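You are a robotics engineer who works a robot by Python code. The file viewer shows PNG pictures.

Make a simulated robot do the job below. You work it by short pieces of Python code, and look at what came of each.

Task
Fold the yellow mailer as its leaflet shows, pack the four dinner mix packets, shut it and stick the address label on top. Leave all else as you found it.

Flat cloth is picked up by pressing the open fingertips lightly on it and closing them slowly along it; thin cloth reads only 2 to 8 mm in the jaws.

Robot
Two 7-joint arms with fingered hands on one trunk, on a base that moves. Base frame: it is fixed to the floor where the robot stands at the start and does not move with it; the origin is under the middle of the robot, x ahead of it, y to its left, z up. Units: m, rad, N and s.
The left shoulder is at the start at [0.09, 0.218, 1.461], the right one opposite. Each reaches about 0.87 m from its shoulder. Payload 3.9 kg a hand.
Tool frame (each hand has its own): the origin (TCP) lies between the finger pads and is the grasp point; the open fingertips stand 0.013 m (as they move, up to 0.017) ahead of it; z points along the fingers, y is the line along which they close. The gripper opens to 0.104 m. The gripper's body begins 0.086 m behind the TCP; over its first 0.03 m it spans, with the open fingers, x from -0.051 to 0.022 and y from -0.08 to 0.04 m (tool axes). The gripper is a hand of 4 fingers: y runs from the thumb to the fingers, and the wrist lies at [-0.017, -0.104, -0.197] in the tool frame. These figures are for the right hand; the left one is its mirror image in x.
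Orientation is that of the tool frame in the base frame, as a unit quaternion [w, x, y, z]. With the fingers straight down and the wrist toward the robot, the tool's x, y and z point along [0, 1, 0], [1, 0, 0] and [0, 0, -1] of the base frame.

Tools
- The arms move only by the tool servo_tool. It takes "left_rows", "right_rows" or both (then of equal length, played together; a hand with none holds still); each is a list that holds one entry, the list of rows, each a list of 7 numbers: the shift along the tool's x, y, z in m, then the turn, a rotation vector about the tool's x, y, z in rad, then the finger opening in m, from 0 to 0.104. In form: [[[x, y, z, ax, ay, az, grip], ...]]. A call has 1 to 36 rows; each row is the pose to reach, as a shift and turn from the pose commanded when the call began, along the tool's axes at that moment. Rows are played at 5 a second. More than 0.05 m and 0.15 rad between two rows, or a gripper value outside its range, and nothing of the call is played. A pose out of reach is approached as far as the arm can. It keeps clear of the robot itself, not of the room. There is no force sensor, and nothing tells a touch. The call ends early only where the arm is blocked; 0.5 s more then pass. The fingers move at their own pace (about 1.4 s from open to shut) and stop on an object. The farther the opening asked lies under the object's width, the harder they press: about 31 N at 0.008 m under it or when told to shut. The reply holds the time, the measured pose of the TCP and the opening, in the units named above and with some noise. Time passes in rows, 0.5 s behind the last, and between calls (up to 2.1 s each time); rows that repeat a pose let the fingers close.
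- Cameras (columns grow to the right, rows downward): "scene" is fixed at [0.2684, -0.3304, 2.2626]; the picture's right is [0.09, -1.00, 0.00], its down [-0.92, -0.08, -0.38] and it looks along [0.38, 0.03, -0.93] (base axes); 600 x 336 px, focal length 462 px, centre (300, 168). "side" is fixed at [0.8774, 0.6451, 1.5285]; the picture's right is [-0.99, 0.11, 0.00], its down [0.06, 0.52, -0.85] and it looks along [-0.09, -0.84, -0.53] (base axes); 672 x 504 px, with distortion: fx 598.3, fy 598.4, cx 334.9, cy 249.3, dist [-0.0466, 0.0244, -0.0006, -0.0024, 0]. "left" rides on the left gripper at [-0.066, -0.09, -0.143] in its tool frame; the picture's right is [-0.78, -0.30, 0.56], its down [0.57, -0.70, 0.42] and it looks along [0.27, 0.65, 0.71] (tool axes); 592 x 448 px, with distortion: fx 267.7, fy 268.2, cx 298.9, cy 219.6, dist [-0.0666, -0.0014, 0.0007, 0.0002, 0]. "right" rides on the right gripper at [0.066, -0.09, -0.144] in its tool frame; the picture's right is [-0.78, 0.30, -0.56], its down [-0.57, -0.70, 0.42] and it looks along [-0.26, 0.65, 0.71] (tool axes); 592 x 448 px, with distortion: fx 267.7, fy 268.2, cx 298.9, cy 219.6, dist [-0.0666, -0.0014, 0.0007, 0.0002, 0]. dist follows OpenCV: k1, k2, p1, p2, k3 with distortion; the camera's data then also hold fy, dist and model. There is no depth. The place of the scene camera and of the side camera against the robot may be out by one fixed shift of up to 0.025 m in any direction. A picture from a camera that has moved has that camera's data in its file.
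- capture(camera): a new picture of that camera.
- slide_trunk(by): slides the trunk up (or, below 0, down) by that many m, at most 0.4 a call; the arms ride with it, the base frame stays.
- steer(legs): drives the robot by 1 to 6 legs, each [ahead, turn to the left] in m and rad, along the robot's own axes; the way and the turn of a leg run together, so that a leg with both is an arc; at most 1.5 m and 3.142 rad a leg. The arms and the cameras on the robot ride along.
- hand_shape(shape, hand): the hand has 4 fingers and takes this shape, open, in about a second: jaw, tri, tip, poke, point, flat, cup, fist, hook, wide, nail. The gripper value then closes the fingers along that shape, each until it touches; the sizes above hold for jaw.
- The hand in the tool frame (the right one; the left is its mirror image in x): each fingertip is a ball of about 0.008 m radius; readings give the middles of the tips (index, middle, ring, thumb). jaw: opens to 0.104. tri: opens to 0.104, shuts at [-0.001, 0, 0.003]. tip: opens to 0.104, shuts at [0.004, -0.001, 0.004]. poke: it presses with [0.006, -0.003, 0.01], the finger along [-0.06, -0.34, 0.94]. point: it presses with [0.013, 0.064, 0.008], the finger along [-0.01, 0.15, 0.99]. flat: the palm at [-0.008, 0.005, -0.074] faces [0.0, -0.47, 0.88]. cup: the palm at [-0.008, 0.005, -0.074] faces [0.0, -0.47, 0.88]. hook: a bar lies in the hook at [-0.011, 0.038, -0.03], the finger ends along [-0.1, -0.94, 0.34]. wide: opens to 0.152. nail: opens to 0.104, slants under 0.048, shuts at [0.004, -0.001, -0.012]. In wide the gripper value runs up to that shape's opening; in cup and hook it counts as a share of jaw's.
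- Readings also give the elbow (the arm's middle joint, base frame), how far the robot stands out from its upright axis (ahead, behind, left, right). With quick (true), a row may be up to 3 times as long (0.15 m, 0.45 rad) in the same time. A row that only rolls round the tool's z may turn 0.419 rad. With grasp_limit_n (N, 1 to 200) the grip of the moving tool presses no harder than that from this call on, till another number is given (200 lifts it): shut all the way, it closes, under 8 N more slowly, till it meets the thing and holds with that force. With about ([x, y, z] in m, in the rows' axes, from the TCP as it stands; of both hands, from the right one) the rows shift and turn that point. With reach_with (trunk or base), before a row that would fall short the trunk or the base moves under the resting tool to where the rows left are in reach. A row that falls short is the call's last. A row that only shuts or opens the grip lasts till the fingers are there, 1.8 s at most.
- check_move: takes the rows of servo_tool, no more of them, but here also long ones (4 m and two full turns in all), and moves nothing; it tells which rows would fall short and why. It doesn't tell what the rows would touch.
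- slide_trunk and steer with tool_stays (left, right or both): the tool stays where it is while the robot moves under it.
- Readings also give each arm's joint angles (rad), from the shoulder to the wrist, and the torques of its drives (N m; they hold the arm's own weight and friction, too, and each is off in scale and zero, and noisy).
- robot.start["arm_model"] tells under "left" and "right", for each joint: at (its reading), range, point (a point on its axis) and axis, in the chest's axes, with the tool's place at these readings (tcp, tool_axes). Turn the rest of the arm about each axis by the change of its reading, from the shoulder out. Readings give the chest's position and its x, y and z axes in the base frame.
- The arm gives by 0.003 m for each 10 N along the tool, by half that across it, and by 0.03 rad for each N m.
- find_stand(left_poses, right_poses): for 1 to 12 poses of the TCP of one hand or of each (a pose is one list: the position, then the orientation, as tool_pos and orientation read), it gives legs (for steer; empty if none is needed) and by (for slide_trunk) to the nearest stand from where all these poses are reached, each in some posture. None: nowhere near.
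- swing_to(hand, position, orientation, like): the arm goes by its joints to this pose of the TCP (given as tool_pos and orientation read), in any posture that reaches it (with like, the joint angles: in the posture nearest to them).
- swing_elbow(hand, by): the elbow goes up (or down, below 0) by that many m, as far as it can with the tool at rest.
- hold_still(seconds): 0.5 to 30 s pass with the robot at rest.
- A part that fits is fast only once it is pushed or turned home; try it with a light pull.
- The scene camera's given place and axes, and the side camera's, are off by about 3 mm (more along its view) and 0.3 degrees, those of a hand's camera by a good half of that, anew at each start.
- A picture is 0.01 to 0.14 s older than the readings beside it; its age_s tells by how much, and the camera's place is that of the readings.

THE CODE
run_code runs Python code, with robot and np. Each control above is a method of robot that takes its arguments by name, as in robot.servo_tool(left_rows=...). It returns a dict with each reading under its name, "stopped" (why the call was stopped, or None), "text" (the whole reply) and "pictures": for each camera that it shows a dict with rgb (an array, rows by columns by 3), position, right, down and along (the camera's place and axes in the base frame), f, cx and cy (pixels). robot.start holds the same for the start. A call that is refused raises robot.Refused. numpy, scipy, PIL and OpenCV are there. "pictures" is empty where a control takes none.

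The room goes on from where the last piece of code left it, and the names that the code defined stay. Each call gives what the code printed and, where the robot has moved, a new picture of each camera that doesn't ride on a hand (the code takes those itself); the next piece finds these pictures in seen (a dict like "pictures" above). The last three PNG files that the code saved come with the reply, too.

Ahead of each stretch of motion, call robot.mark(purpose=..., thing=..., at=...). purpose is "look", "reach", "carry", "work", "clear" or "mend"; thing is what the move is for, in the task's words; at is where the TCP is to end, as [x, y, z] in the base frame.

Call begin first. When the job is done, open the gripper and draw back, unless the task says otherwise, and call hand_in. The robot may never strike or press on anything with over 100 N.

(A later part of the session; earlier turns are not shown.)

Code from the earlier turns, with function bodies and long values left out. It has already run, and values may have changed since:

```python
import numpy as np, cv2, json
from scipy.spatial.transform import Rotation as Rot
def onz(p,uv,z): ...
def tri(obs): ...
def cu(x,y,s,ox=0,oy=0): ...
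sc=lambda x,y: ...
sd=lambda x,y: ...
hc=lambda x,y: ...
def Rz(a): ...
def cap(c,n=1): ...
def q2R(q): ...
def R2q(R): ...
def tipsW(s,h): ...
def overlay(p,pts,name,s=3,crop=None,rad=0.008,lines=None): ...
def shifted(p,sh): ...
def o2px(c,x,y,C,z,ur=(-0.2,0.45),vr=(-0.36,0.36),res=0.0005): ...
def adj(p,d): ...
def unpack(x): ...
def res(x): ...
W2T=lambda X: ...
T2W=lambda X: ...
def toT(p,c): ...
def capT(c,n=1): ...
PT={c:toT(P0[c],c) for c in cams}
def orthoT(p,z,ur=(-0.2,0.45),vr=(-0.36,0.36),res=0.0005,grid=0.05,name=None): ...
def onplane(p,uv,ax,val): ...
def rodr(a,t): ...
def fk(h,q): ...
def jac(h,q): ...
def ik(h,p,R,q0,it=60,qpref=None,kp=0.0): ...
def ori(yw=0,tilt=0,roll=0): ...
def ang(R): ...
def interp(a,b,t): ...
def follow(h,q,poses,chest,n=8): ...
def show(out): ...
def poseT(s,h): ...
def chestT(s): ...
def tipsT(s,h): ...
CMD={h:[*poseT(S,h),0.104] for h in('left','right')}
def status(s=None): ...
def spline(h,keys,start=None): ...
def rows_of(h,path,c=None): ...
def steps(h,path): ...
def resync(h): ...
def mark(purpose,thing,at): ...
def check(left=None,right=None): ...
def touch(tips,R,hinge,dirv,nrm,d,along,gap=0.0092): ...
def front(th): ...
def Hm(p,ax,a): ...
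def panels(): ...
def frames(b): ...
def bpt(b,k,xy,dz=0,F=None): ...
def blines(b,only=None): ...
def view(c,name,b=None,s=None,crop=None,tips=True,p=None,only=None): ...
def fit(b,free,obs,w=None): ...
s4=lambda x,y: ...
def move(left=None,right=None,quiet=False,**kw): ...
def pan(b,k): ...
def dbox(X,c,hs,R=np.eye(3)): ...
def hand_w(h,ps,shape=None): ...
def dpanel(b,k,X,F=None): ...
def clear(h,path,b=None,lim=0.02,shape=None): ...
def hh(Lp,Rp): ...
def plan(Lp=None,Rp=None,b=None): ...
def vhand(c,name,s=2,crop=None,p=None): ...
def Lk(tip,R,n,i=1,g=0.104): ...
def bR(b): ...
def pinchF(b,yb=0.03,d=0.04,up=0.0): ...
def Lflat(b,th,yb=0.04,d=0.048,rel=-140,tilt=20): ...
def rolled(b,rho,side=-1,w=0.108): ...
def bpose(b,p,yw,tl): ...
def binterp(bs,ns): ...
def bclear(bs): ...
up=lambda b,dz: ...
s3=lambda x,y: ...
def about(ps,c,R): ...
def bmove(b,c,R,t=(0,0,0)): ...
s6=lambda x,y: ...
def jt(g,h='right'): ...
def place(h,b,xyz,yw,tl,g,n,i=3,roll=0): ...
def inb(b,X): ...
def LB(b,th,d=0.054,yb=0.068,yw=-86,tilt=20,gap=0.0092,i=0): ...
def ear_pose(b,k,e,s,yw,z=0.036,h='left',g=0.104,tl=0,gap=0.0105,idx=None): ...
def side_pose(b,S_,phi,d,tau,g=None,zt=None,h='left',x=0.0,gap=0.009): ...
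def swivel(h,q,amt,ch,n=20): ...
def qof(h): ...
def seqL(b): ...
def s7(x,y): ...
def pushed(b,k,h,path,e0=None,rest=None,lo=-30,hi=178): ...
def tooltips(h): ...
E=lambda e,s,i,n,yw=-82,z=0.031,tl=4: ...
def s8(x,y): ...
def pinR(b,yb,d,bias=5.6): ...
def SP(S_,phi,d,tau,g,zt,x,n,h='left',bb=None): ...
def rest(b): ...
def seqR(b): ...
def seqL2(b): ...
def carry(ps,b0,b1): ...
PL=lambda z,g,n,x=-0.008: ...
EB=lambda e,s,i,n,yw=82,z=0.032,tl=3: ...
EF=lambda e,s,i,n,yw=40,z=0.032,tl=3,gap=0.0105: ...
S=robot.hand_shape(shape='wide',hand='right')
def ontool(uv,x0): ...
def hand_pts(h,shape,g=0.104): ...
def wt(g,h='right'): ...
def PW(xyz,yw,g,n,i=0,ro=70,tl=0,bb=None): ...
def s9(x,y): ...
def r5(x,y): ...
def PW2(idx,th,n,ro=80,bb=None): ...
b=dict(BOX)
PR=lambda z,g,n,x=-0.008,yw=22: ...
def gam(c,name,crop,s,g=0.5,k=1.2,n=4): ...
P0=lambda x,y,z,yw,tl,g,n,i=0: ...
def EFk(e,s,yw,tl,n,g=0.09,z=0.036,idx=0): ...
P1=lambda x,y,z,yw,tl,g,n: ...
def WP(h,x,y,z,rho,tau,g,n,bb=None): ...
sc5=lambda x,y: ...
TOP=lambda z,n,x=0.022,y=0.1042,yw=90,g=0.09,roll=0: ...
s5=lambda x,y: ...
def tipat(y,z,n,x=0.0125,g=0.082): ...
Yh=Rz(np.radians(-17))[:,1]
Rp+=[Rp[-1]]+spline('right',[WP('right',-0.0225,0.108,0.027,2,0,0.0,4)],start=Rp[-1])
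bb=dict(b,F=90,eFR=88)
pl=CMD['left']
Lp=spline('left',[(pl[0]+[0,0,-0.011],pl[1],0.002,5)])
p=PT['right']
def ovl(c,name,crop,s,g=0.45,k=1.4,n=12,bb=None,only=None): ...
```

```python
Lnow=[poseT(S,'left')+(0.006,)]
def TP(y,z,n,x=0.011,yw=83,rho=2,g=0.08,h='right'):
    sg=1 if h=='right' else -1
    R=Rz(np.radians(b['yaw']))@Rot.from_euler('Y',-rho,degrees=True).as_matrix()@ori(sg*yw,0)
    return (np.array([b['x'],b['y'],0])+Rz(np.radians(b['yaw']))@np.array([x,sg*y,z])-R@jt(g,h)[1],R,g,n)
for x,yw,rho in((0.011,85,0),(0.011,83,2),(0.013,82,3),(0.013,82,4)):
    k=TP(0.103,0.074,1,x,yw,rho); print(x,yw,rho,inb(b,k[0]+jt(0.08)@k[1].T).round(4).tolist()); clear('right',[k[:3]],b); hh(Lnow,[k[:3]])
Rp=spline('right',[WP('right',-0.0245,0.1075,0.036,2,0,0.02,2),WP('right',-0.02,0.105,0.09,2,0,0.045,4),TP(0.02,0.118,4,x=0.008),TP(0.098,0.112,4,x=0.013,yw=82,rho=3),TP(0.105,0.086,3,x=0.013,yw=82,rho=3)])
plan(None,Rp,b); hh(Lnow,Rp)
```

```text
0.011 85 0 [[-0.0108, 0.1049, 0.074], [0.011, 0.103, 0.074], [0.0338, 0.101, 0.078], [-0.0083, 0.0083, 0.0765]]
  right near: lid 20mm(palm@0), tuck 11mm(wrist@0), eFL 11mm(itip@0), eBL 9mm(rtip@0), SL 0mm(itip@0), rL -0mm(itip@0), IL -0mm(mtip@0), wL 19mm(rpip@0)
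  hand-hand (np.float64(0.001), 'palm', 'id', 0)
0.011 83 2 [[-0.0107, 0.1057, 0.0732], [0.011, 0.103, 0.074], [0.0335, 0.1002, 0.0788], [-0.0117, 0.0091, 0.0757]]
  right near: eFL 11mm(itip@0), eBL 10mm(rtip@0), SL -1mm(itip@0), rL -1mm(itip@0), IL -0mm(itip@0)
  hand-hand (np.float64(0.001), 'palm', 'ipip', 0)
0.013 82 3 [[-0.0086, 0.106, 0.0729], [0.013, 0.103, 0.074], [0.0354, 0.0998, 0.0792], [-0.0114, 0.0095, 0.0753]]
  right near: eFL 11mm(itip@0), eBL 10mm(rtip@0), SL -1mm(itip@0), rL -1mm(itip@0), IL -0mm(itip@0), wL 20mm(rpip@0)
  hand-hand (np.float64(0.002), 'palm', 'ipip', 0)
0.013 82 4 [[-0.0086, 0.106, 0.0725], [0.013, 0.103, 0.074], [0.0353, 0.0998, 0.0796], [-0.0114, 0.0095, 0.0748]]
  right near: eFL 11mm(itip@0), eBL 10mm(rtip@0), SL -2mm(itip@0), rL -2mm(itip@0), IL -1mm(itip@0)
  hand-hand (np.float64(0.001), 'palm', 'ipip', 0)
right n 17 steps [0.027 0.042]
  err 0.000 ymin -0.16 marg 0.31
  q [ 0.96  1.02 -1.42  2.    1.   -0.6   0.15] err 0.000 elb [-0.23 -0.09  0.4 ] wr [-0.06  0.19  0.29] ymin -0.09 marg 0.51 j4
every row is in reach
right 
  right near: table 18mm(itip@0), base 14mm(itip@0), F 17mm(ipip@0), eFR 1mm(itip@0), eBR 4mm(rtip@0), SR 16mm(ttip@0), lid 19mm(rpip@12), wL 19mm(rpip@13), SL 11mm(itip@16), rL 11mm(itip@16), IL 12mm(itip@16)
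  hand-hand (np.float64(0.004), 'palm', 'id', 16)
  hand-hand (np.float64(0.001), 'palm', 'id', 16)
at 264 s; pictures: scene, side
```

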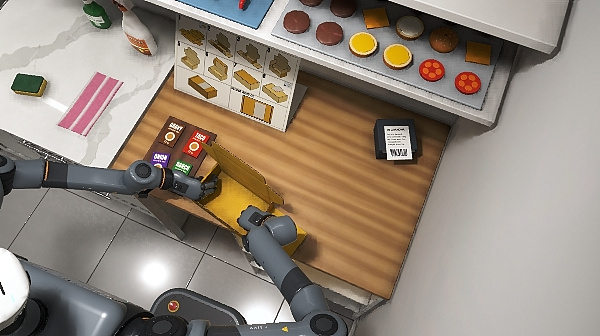

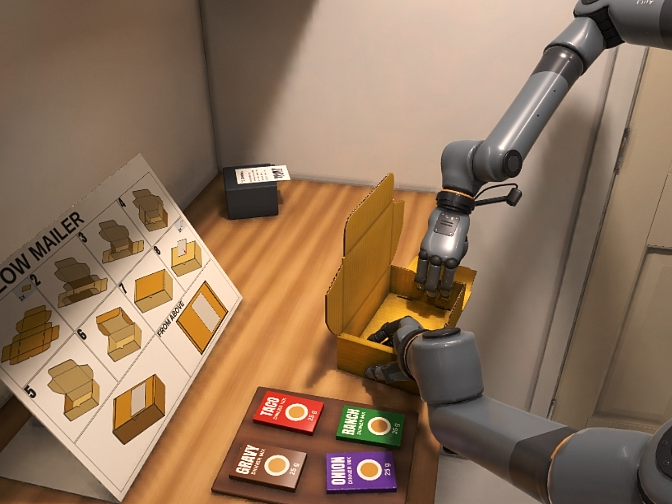

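```python
kw=dict(x=0.021,yw=84,rho=2)
Rp=spline('right',[WP('right',-0.0245,0.1075,0.036,2,0,0.02,2),WP('right',-0.02,0.105,0.09,2,0,0.045,4),TP(0.02,0.116,4,x=0.012,yw=86),TP(0.097,0.108,4,**kw),TP(0.1045,0.084,3,**kw)])
plan(None,Rp,b); hh(Lnow,Rp); clear('right',[TP(0.102,0.074,1,**kw)[:3]],b)
mark('reach','mailer: top of the left side wall',Rp[-1][0])
move(None,Rp)
print(inb(b,tipsT(S,'left')).round(4)); print(inb(b,tipsT(S,'right')).round(4))
view('side','o2.png',b,4,(300,160,520,440),tips=False)
view('left','o1.png',b,2,tips=False)
view('right','o3.png',b,6,(240,190,380,300),tips=True)
```

```text
right n 17 steps [0.027 0.023]
  err 0.000 ymin -0.16 marg 0.33
  q [ 1.    1.01 -1.43  1.96  1.14 -0.58  0.02] err 0.000 elb [-0.23 -0.08  0.41] wr [-0.04  0.19  0.28] ymin -0.08 marg 0.56 j4
every row is in reach
right 
  right near: table 18mm(itip@0), base 14mm(itip@0), F 17mm(ipip@0), eFR 1mm(itip@0), eBR 4mm(rtip@0), SR 16mm(ttip@0), lid 11mm(rpip@12), tuck 14mm(flange@13), wL 10mm(rpip@13), SL 9mm(itip@16), rL 9mm(itip@16), IL 10mm(itip@16), eBL 16mm(mtip@16)
  hand-hand (np.float64(0.012), 'palm', 'id', 16)
  hand-hand (np.float64(0.007), 'rmcp', 'itip', 12)
  right near: B 18mm(rtip@0), lid 14mm(rd@0), tuck 11mm(wrist@0), eFL 15mm(itip@0), eBL 7mm(mtip@0), SL -0mm(itip@0), rL -1mm(itip@0), IL -1mm(itip@0), wL 11mm(rpip@0)
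t 268.4 stopped None chest [-0.532  0.319  0.463]
left jaw [-0.0029  0.3377  0.0226] [-105.6   -1.1   46. ] w 0.0058 dev [ 1.7 -0.3  8.1] [-0.3  0.1 -0. ] elb [-0.27  0.72  0.33] q [0.777, 0.841, -1.529, 1.59, -0.55, 0.014, 0.483]
   tips [[-0.0084, 0.3289, 0.0159], [0.0035, 0.3246, 0.0288], [0.0149, 0.3225, 0.0441], [0.0016, 0.3462, 0.0224]]
right wide [-0.0177  0.2928  0.0877] [71.6  0.2 -2. ] w 0.0814 dev [-0.6  0.2  0.3] [-0.   0.   0.1] elb [-0.22 -0.09  0.4 ] q [0.995, 1.016, -1.419, 1.974, 1.136, -0.595, 0.026]
   tips [[-0.013, 0.3428, 0.083], [0.0077, 0.3337, 0.0838], [0.029, 0.3266, 0.0882], [-0.033, 0.2464, 0.0841]]
[[0.0056 0.0952 0.0159]
 [0.0181 0.0936 0.0288]
 [0.0296 0.094  0.0441]
 [0.0115 0.1142 0.0224]]
[[-0.0019  0.1078  0.083 ]
 [ 0.0202  0.1034  0.0838]
 [ 0.0426  0.1011  0.0882]
 [-0.0006  0.0093  0.0841]]
at 268 s; pictures: scene, side, o2.png, o1.png, o3.png
```

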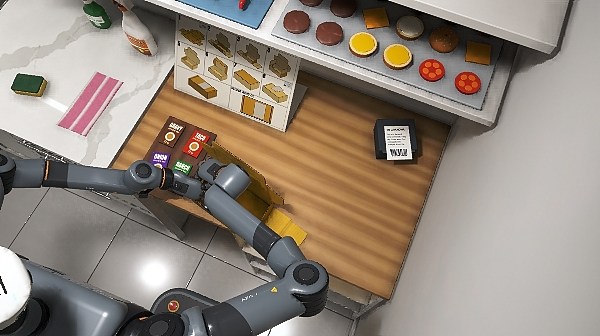

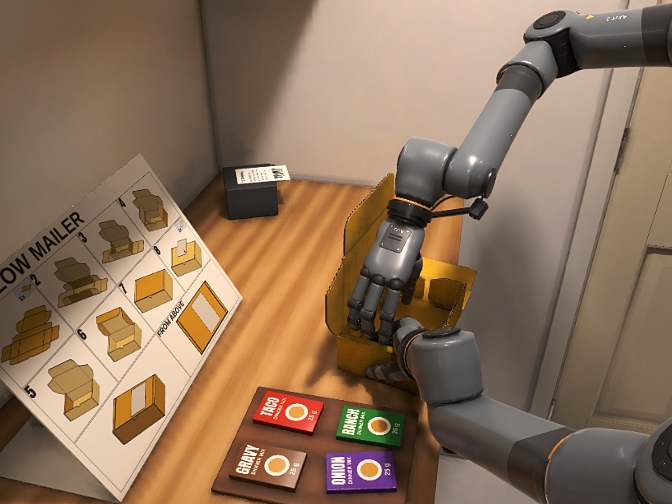

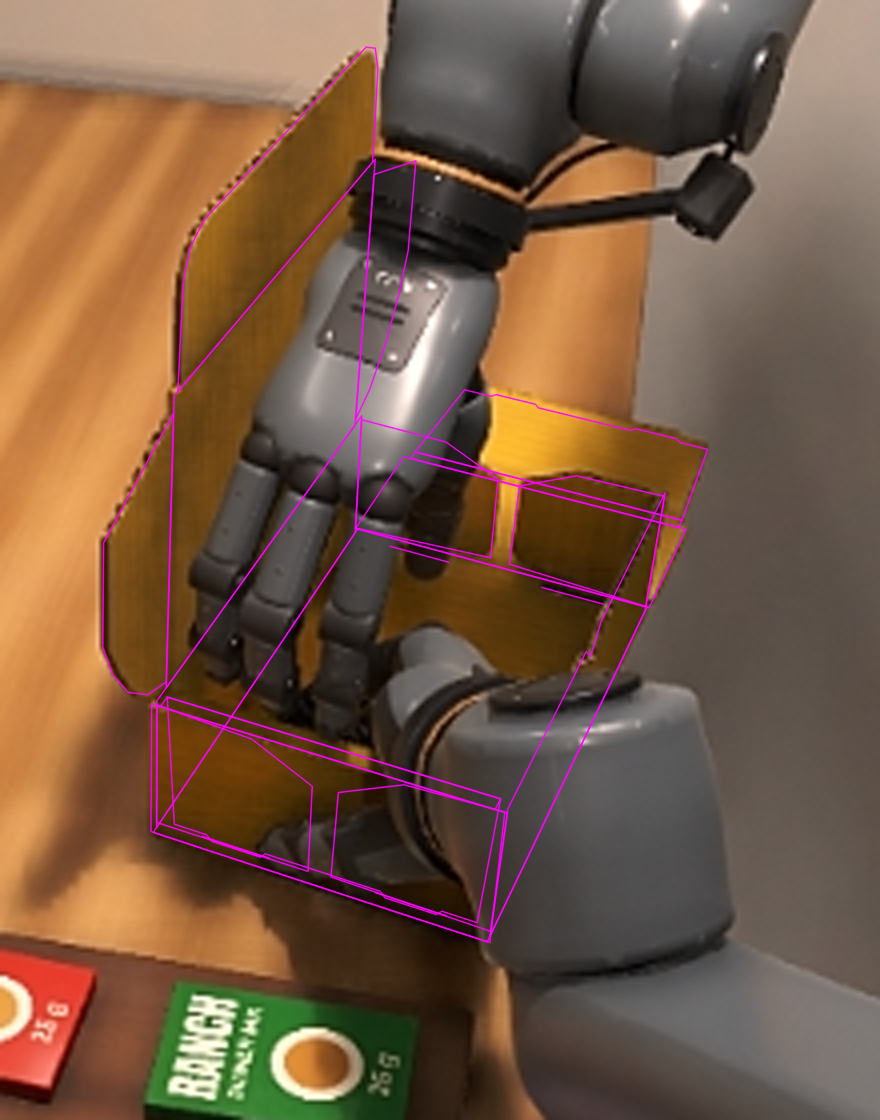

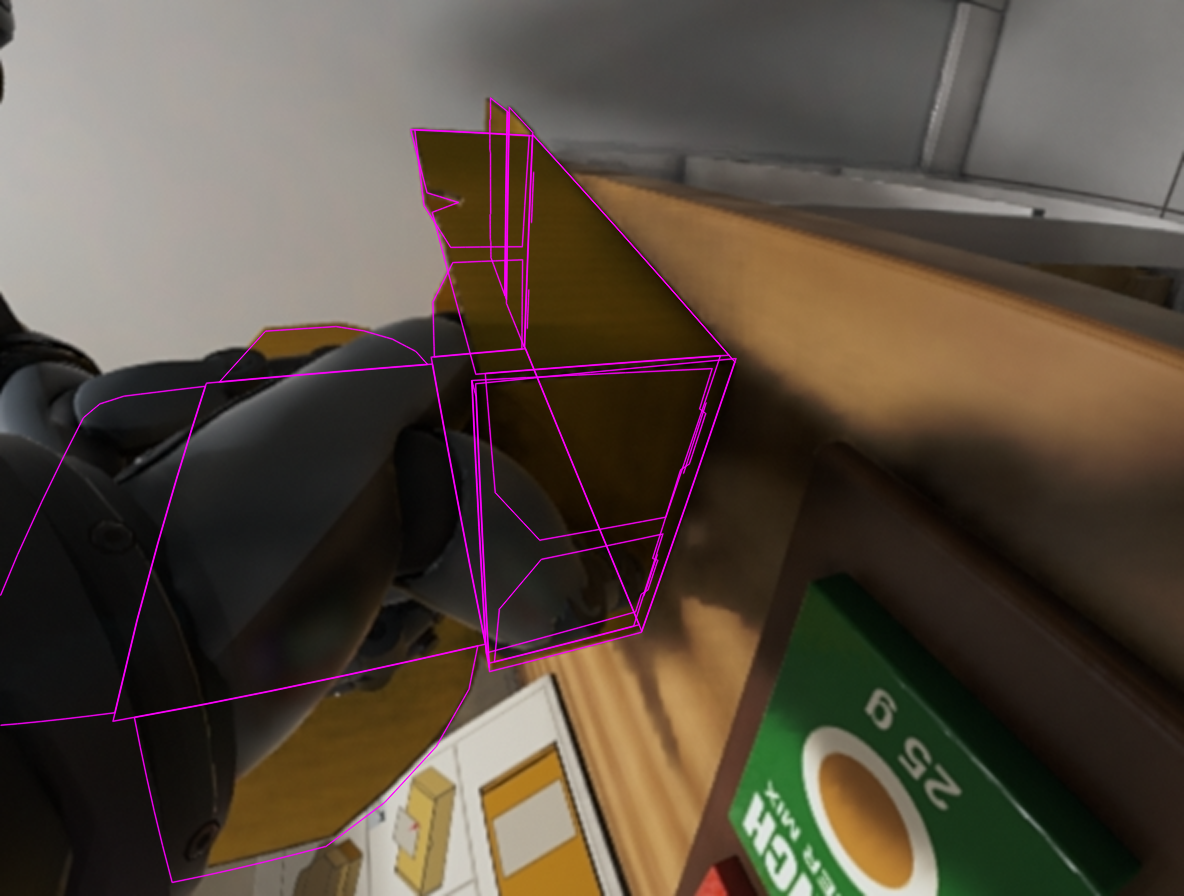

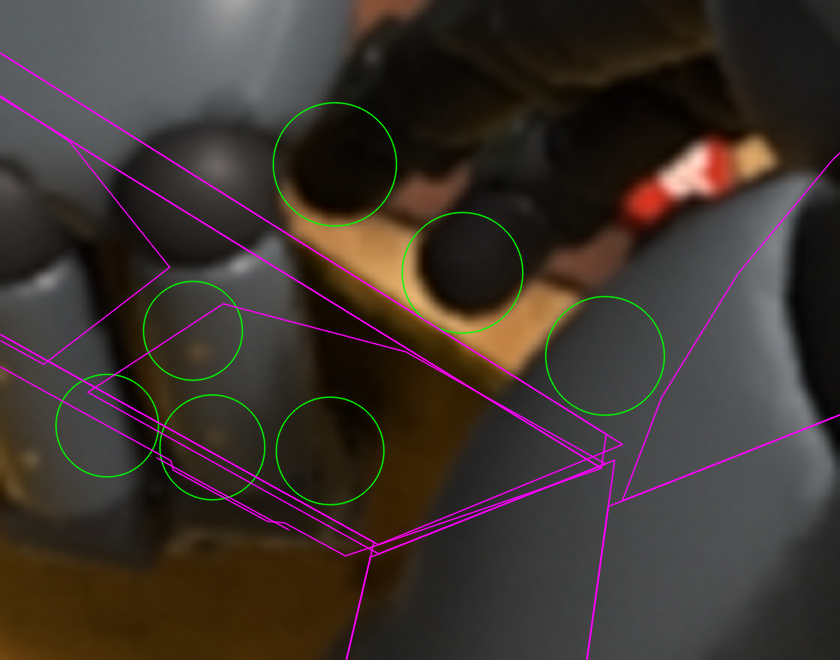

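```python
kw=dict(x=0.019,yw=87,rho=2.5)
Rp=spline('right',[TP(0.1026,0.0775,3,**kw),TP(0.0995,0.0635,6,**kw)])
clear('right',Rp[:4],b)
mark('work','mailer: press the left wall top down until the tabs click',Rp[-1][0])
move(None,Rp)
print(inb(b,tipsT(S,'left')).round(4)); print(inb(b,tipsT(S,'right')).round(4)); print(tooltips('right').round(1))
gam('side','o2.png',(325,318,405,378),14,g=0.6,n=8)
gam('right','o3.png',(170,150,400,400),4,g=0.6)
view('left','o1.png',b,2,tips=False)
```

```text
right near: lid 14mm(palm@3), tuck 7mm(wrist@3), eBL 9mm(mtip@3), SL 1mm(itip@3), rL -0mm(itip@3), IL -0mm(itip@3), wL 12mm(rpip@0), eFL 15mm(itip@3)
t 270.6 stopped None chest [-0.532  0.319  0.464]
left jaw [-0.0031  0.3376  0.0225] [-105.5   -1.1   46.3] w 0.0057 dev [ 1.5 -0.3  8. ] [-0.3 -0.2  0.1] elb [-0.27  0.72  0.33] q [0.778, 0.84, -1.527, 1.587, -0.548, 0.014, 0.483]
   tips [[-0.0085, 0.3288, 0.0158], [0.0033, 0.3246, 0.0287], [0.0146, 0.3225, 0.0441], [0.0014, 0.3461, 0.0223]]
right wide [-0.0174  0.2904  0.0755] [74.6  1.9 -3. ] w 0.0808 dev [0.5 3.5 8.6] [ 1.6 -1.   0.1] elb [-0.22 -0.09  0.4 ] q [1.0, 1.014, -1.454, 1.944, 1.189, -0.524, -0.08]
   tips [[-0.0151, 0.3406, 0.072], [0.0064, 0.3361, 0.074], [0.0275, 0.3265, 0.078], [-0.0302, 0.2433, 0.0705]]
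[[0.0054 0.0951 0.0158]
 [0.0179 0.0935 0.0287]
 [0.0294 0.0939 0.0441]
 [0.0113 0.1141 0.0223]]
[[-0.0035  0.1052  0.072 ]
 [ 0.0184  0.1054  0.074 ]
 [ 0.0411  0.1006  0.078 ]
 [ 0.0028  0.0069  0.0705]]
[[ 0.6  0.9  0.5]
 [ 0.4  2.3 -0.3]
 [ 0.1 -1.2  0.8]
 [ 0.  -0.9  1.9]]
at 271 s; pictures: scene, side, o2.png, o3.png, o1.png
```

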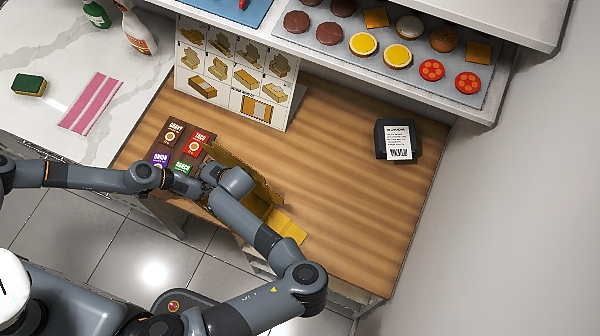

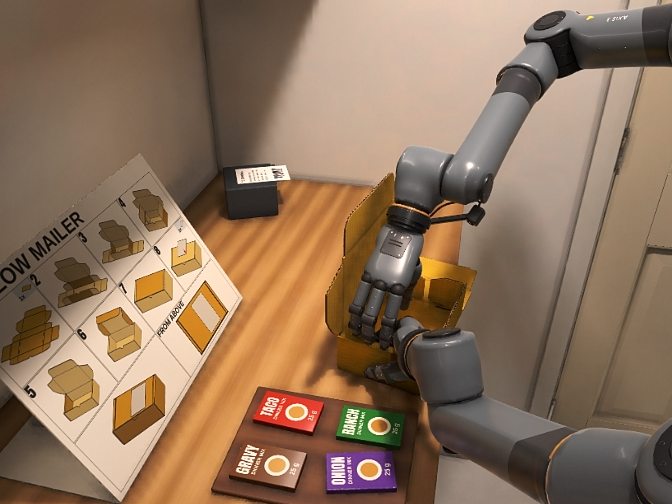

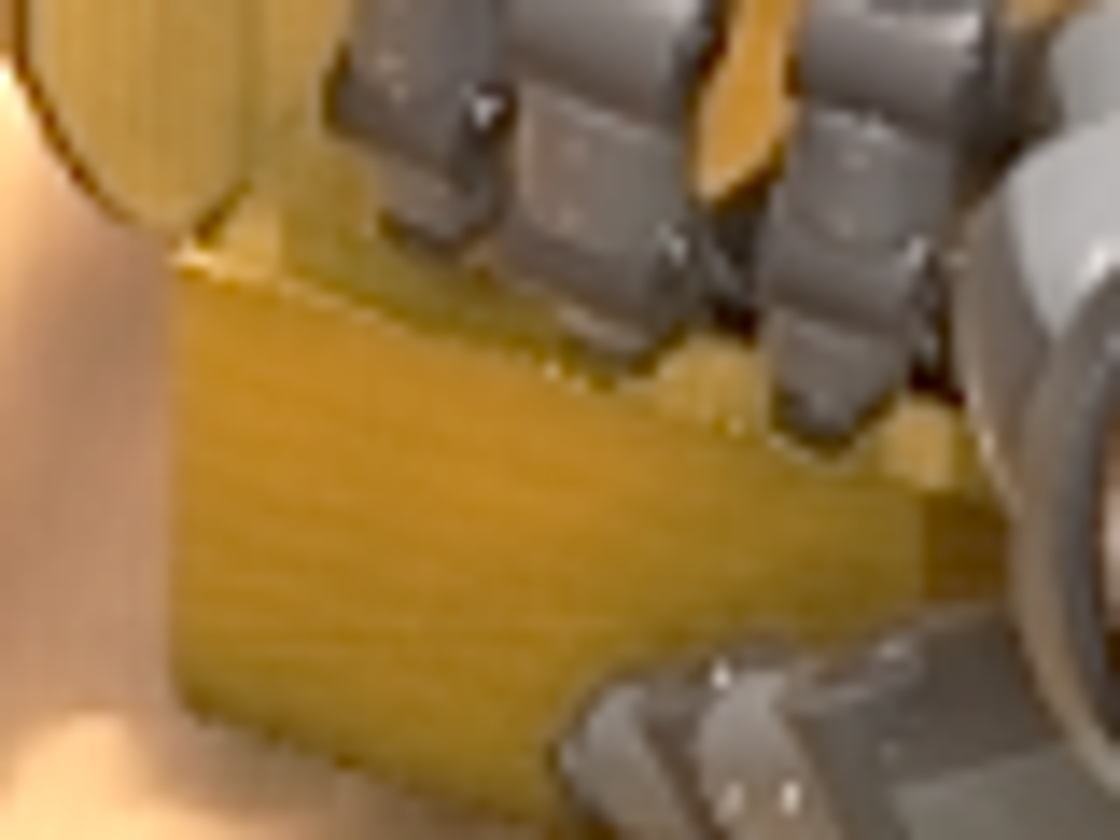

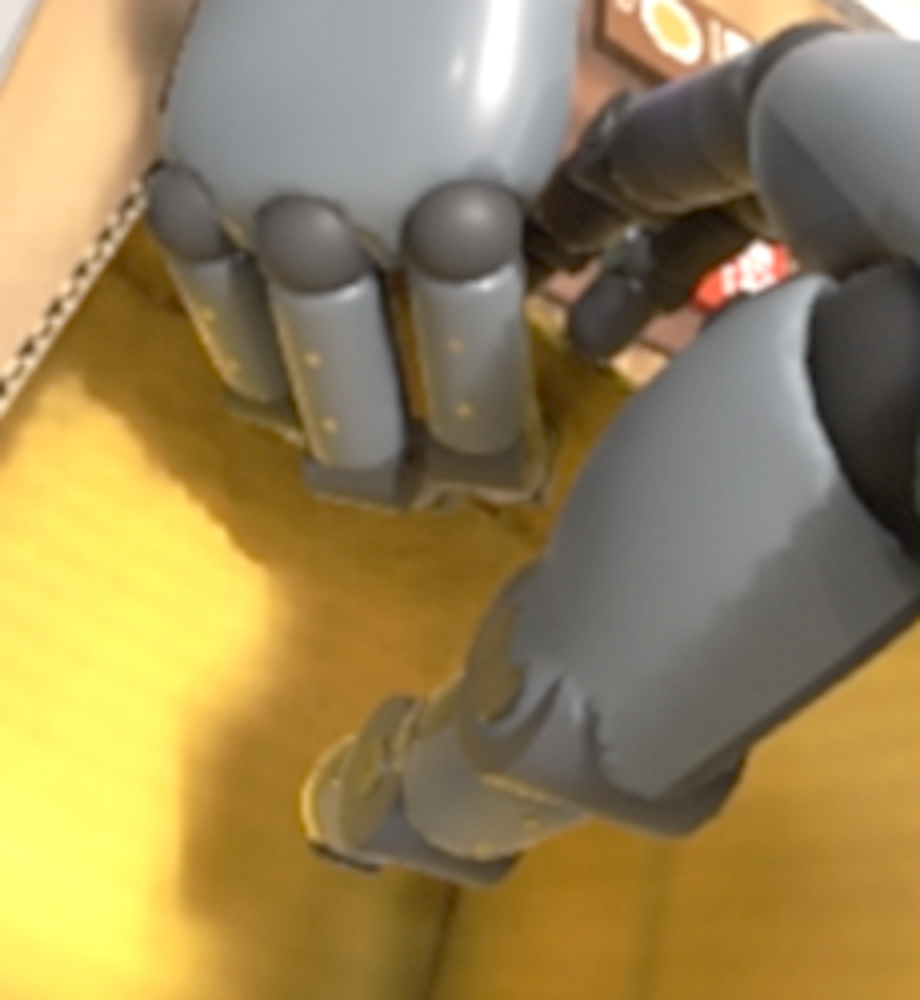

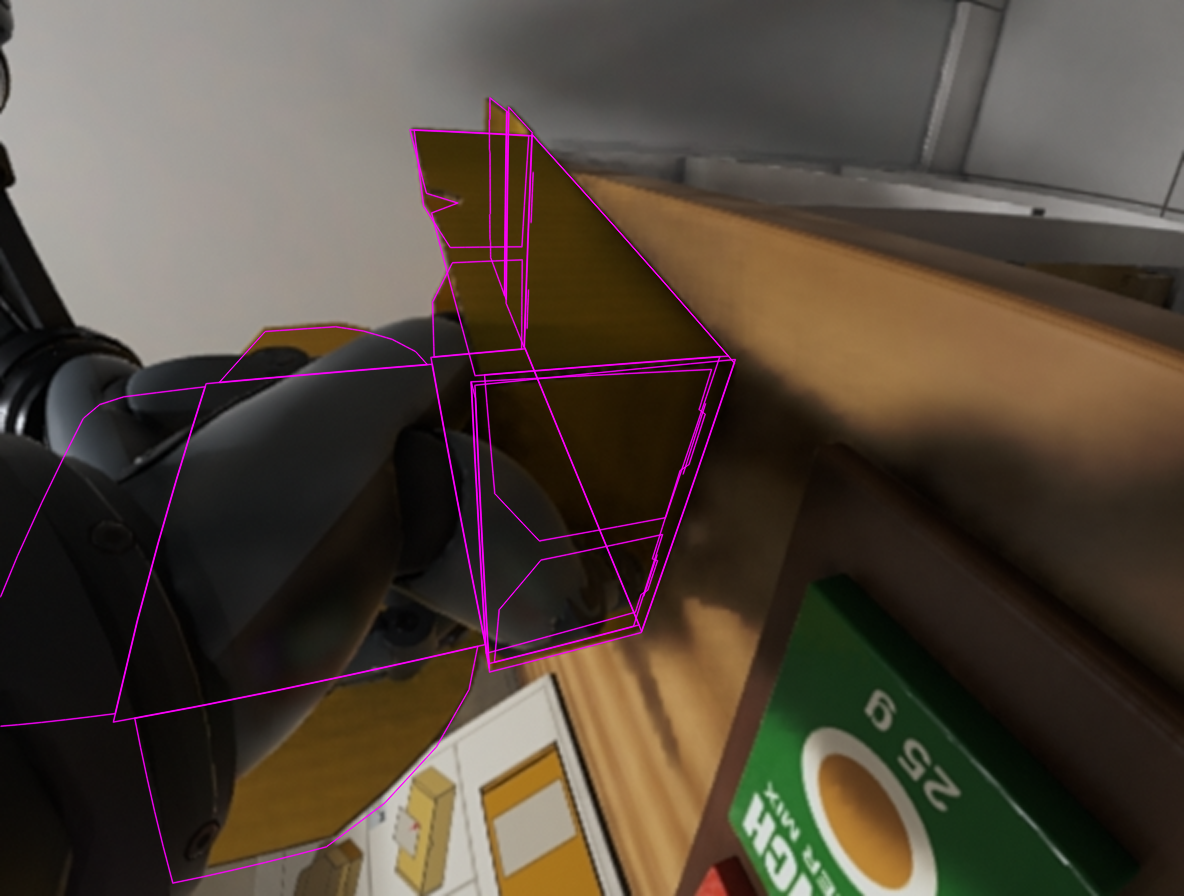

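```python
pl=CMD['left']
Lp=spline('left',[(pl[0]-0.001*Yh+[0,0,0.002],pl[1],0.0065,3),(pl[0]-0.002*Yh+[0,0,0.004],pl[1],0.011,4)]); Lp+=[Lp[-1]]
move(Lp)
print(inb(b,tipsT(S,'left')).round(4)); print(inb(b,tipsT(S,'right')).round(4)); print(tooltips('left').round(1))
gam('side','o2.png',(325,318,405,378),14,g=0.6,n=8)
gam('right','o3.png',(170,150,400,400),4,g=0.6,n=8)
view('left','o1.png',b,2,tips=False)
```

```text
t 272.7 stopped None chest [-0.531  0.319  0.462]
left jaw [-0.0048  0.3343  0.019 ] [-105.4   -1.4   46.1] w 0.0109 dev [ 0.3 -1.8  0.5] [-0.  -0.   0.2] elb [-0.27  0.72  0.33] q [0.784, 0.836, -1.539, 1.59, -0.548, 0.003, 0.487]
   tips [[-0.0102, 0.3255, 0.0123], [0.0016, 0.3212, 0.0251], [0.0131, 0.3197, 0.0405], [0.0005, 0.3458, 0.0185]]
right wide [-0.0159  0.2898  0.0755] [74.9  2.1 -2.8] w 0.0808 dev [2.  2.9 8.6] [ 1.8 -0.8  0.4] elb [-0.22 -0.09  0.4 ] q [1.0, 1.014, -1.452, 1.946, 1.189, -0.52, -0.084]
   tips [[-0.0139, 0.3384, 0.0732], [0.0069, 0.3329, 0.0737], [0.0287, 0.3262, 0.0781], [-0.0285, 0.2427, 0.0703]]
[[0.0045 0.0915 0.0123]
 [0.017  0.0899 0.0251]
 [0.0285 0.0909 0.0405]
 [0.0105 0.1136 0.0185]]
[[-0.0019  0.1033  0.0732]
 [ 0.0196  0.1025  0.0737]
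 [ 0.0424  0.1006  0.0781]
 [ 0.0046  0.0067  0.0703]]
[[ 0.8 -3.5 -1.6]
 [ 0.3 -2.8 -1.5]
 [-0.2 -4.7  0.1]
 [ 0.8  1.  -0.8]]
at 273 s; pictures: scene, side, o2.png, o3.png, o1.png
```

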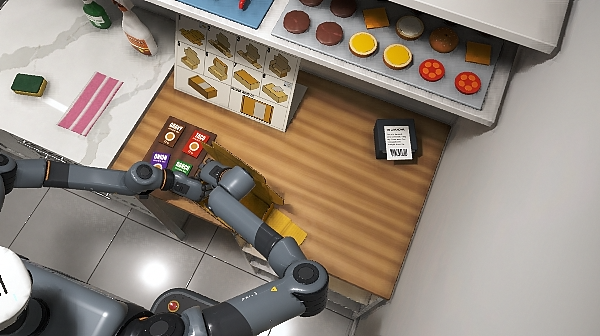

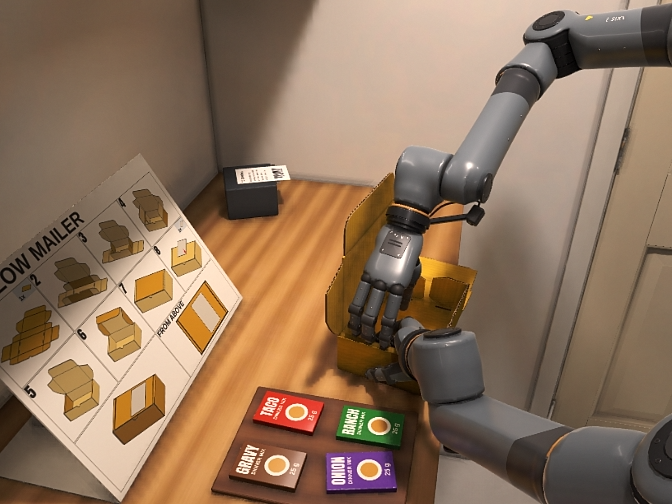

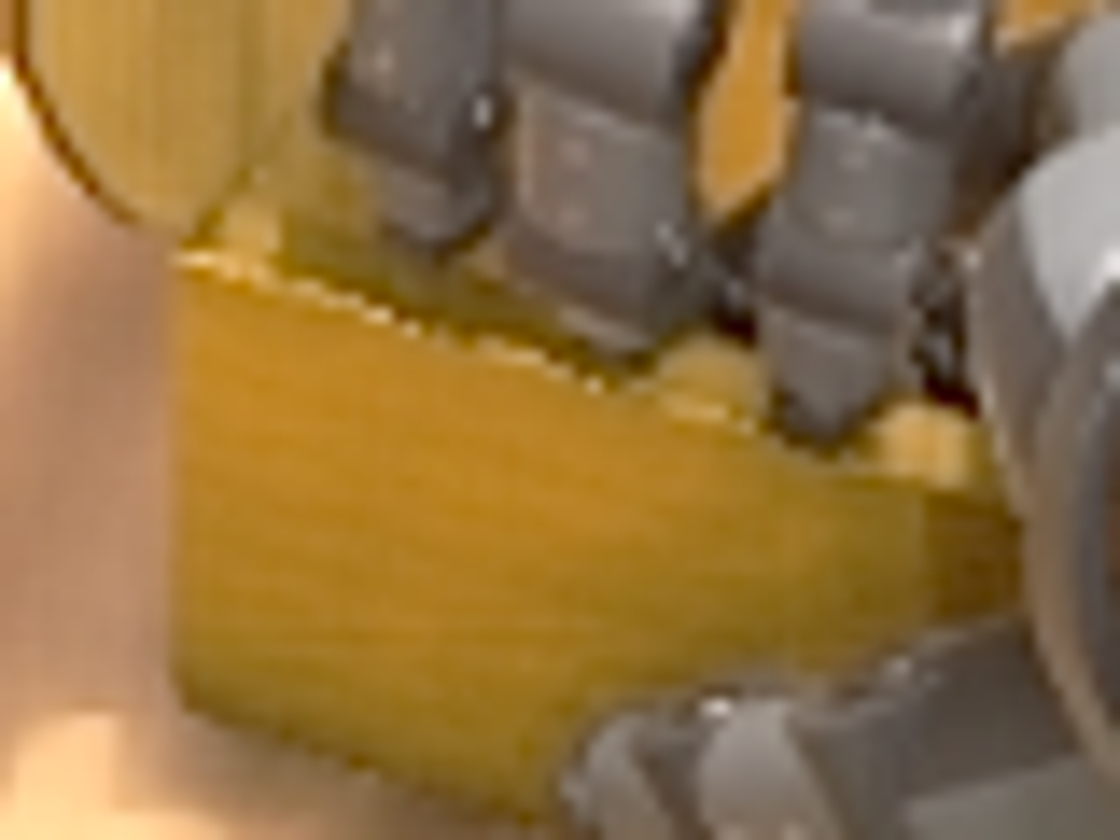

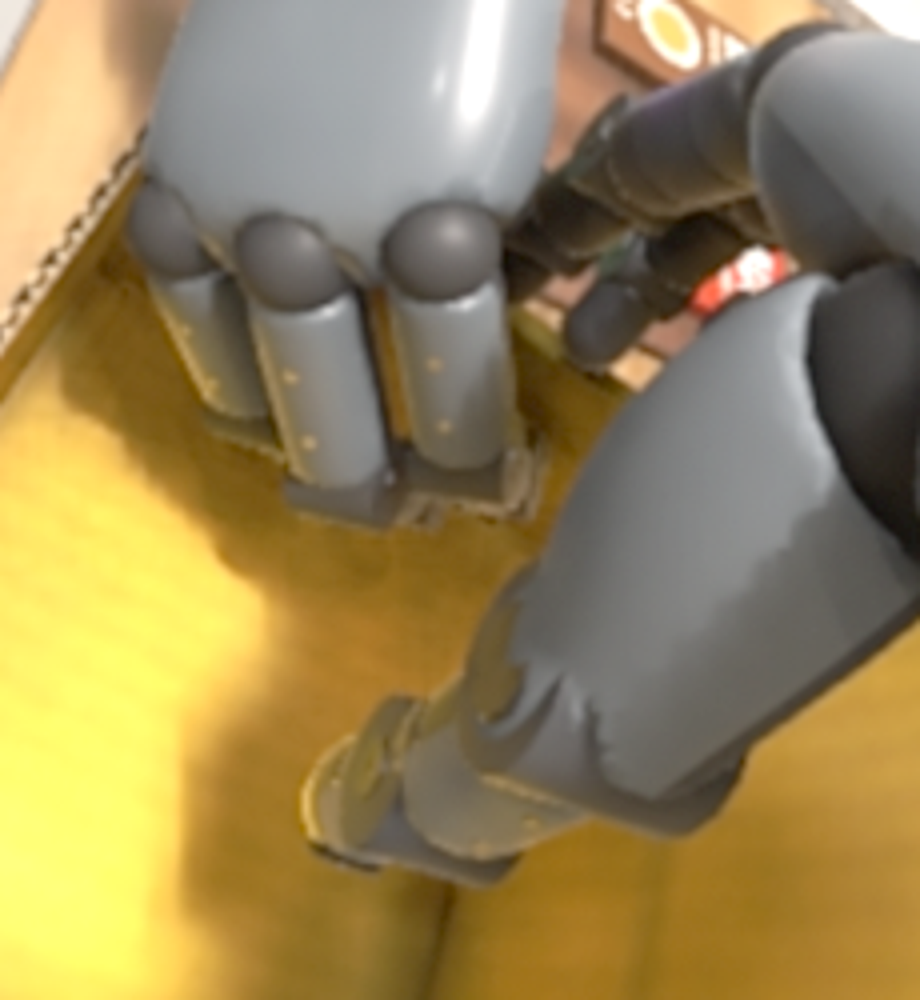

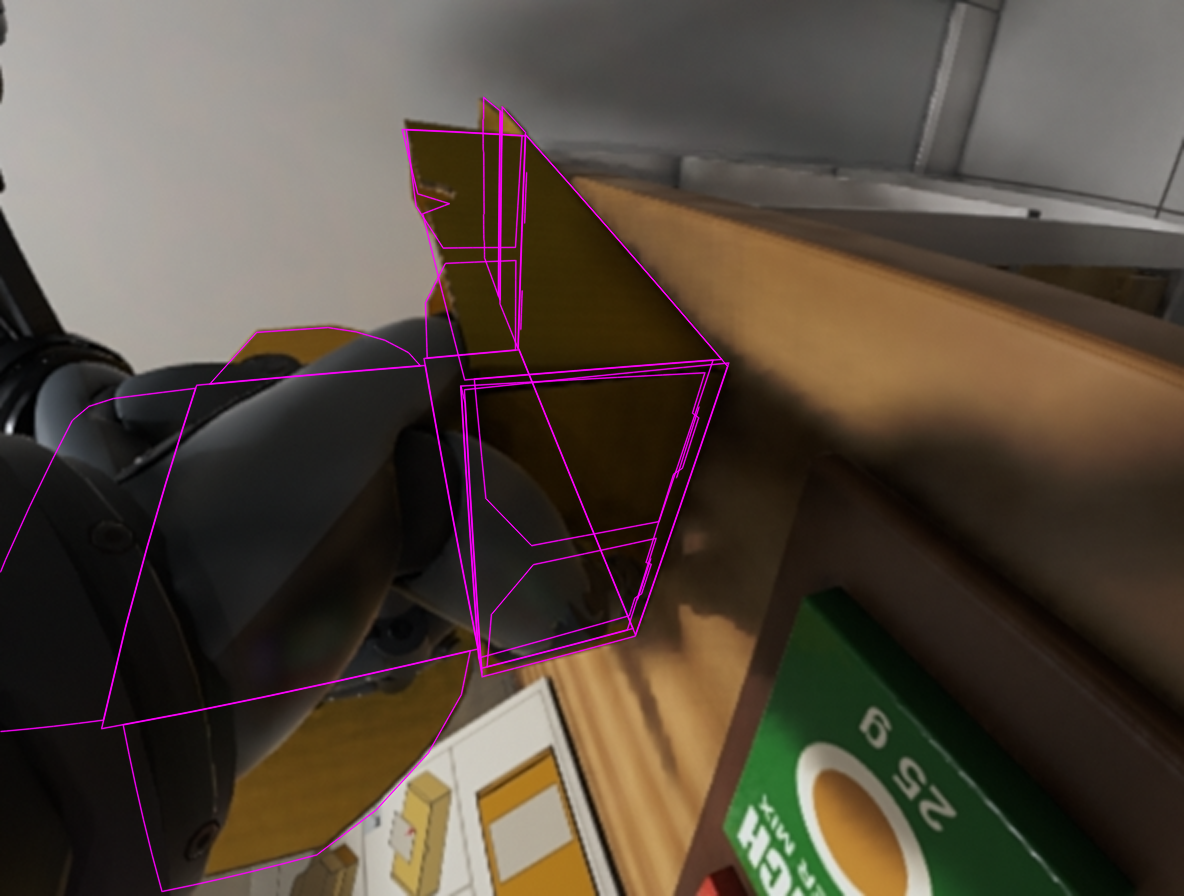

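```python
ovl('right','o2.png',(180,195,230,245),20,g=0.4,k=1.6,n=24)
gam('right','o3.png',(180,195,230,245),20,g=0.4,k=1.6,n=24)
gam('right','o1.png',(265,225,325,300),14,g=0.4,k=1.6,n=24)
```

```text
at 273 s; pictures: o2.png, o3.png, o1.png
```

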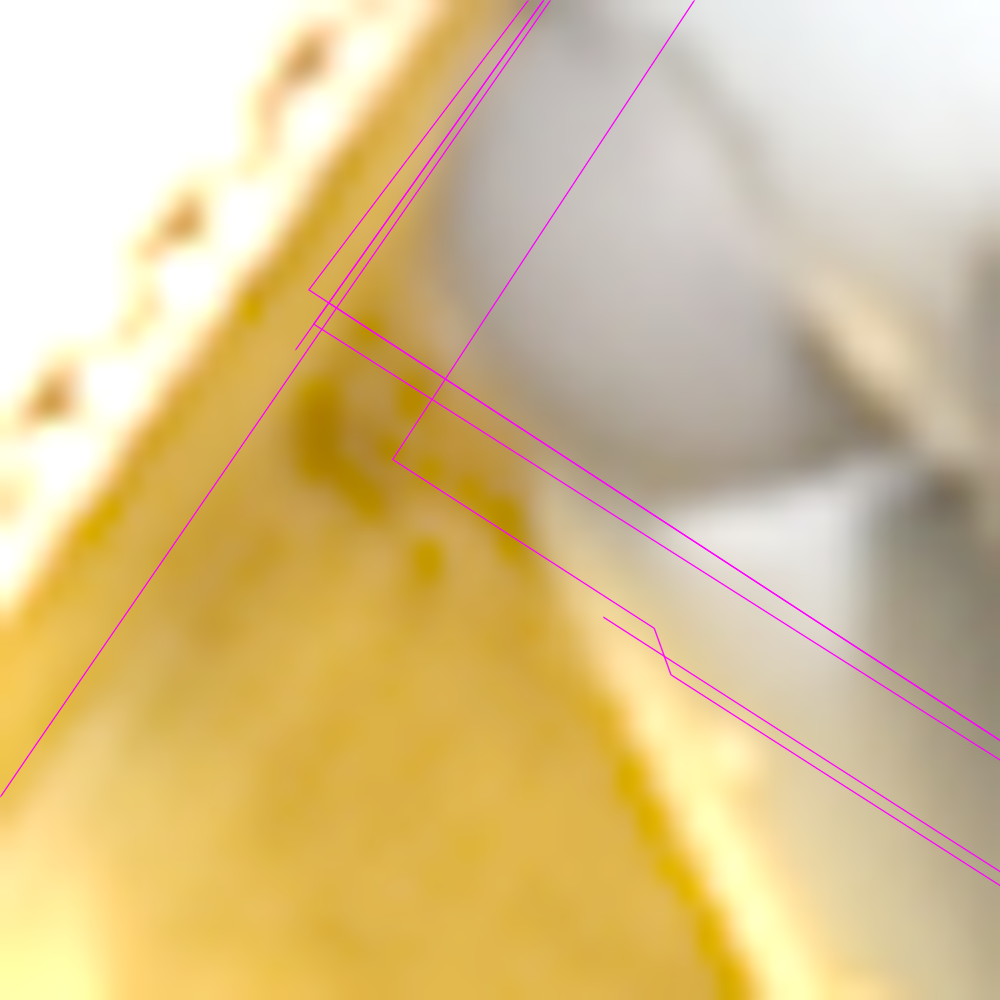

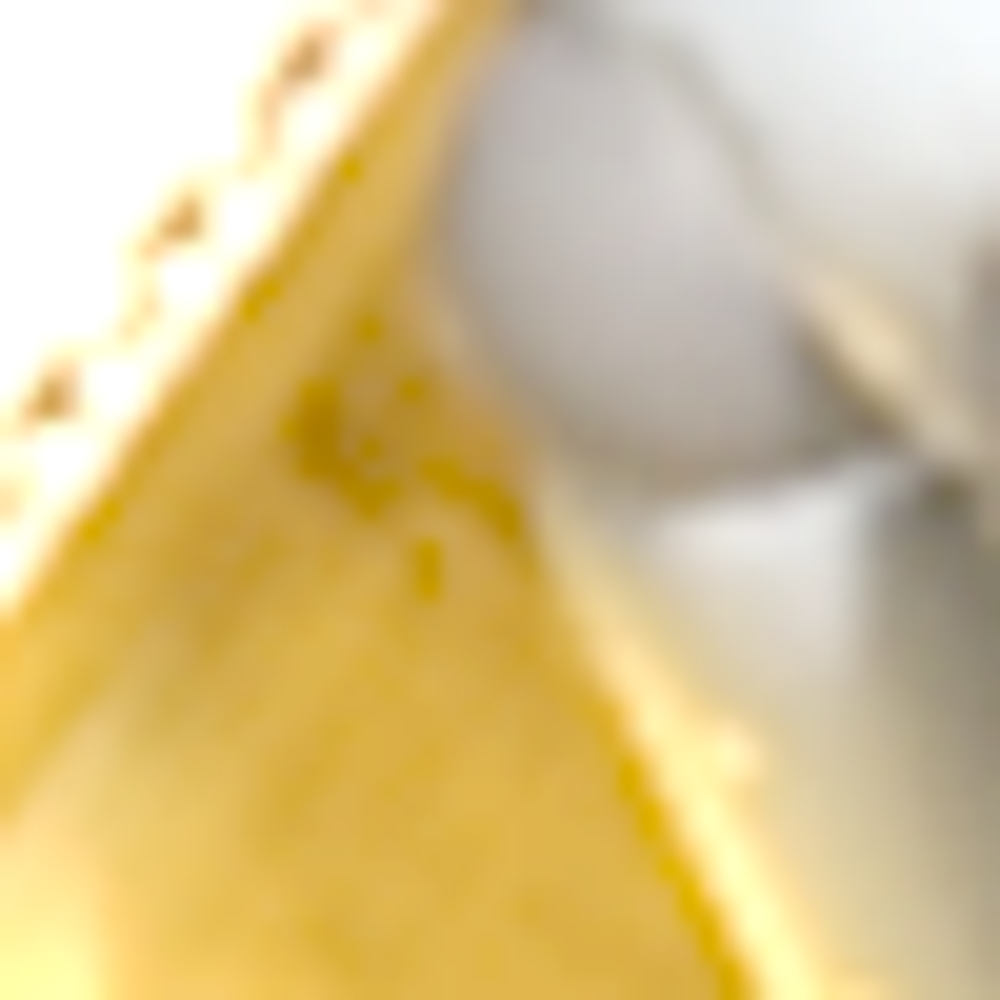

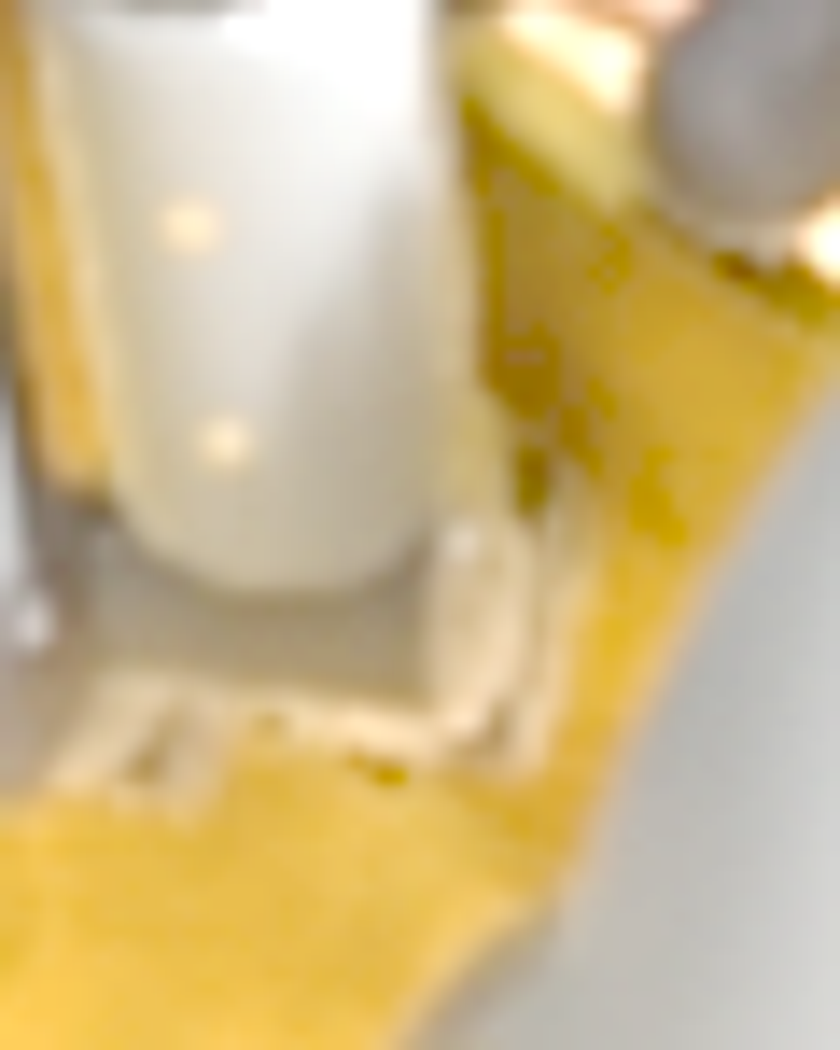

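```python
pl=CMD['left']
Lp=spline('left',[(pl[0]-0.005*Yh+[0,0,0.006],pl[1],0.025,4)])
mark('clear','mailer: let go of the left wall',Lp[-1][0])
move(Lp)
print(inb(b,tipsT(S,'left')).round(4)); print(inb(b,tipsT(S,'right')).round(4)); print(tooltips('left').round(1))
ovl('right','o2.png',(175,190,325,310),7,g=0.45,k=1.4,n=16)
gam('right','o3.png',(175,190,325,310),7,g=0.45,k=1.4,n=16)
gam('side','o1.png',(325,318,405,378),14,g=0.6,n=8)
```

```text
t 274.0 stopped None chest [-0.53   0.319  0.462]
left jaw [-0.0074  0.3312  0.0252] [-105.7   -1.4   46.2] w 0.0235 dev [-0.9 -0.   0.7] [-0.  -0.2 -0.1] elb [-0.27  0.72  0.33] q [0.799, 0.84, -1.555, 1.611, -0.548, -0.014, 0.494]
   tips [[-0.0161, 0.3138, 0.0159], [-0.003, 0.3095, 0.0297], [0.0079, 0.3045, 0.0468], [0.0015, 0.3515, 0.0245]]
right wide [-0.0159  0.2894  0.0754] [74.9  2.1 -3. ] w 0.0808 dev [2.  2.5 8.5] [ 1.8 -1.   0.4] elb [-0.22 -0.09  0.4 ] q [1.0, 1.014, -1.452, 1.946, 1.189, -0.52, -0.084]
   tips [[-0.0138, 0.338, 0.0722], [0.007, 0.3325, 0.0736], [0.0288, 0.3258, 0.0781], [-0.0284, 0.2423, 0.0702]]
[[0.0013 0.0788 0.0159]
 [0.015  0.0774 0.0297]
 [0.0268 0.0749 0.0468]
 [0.0103 0.1194 0.0245]]
[[-0.0017  0.1029  0.0722]
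 [ 0.0198  0.1021  0.0736]
 [ 0.0425  0.1002  0.0781]
 [ 0.0048  0.0063  0.0702]]
[[-0.7 -1.2 -0.5]
 [-0.4 -0.9 -0.1]
 [-0.   0.5  0.6]
 [ 1.2 -1.4  0.6]]
at 274 s; pictures: scene, side, o2.png, o3.png, o1.png
```

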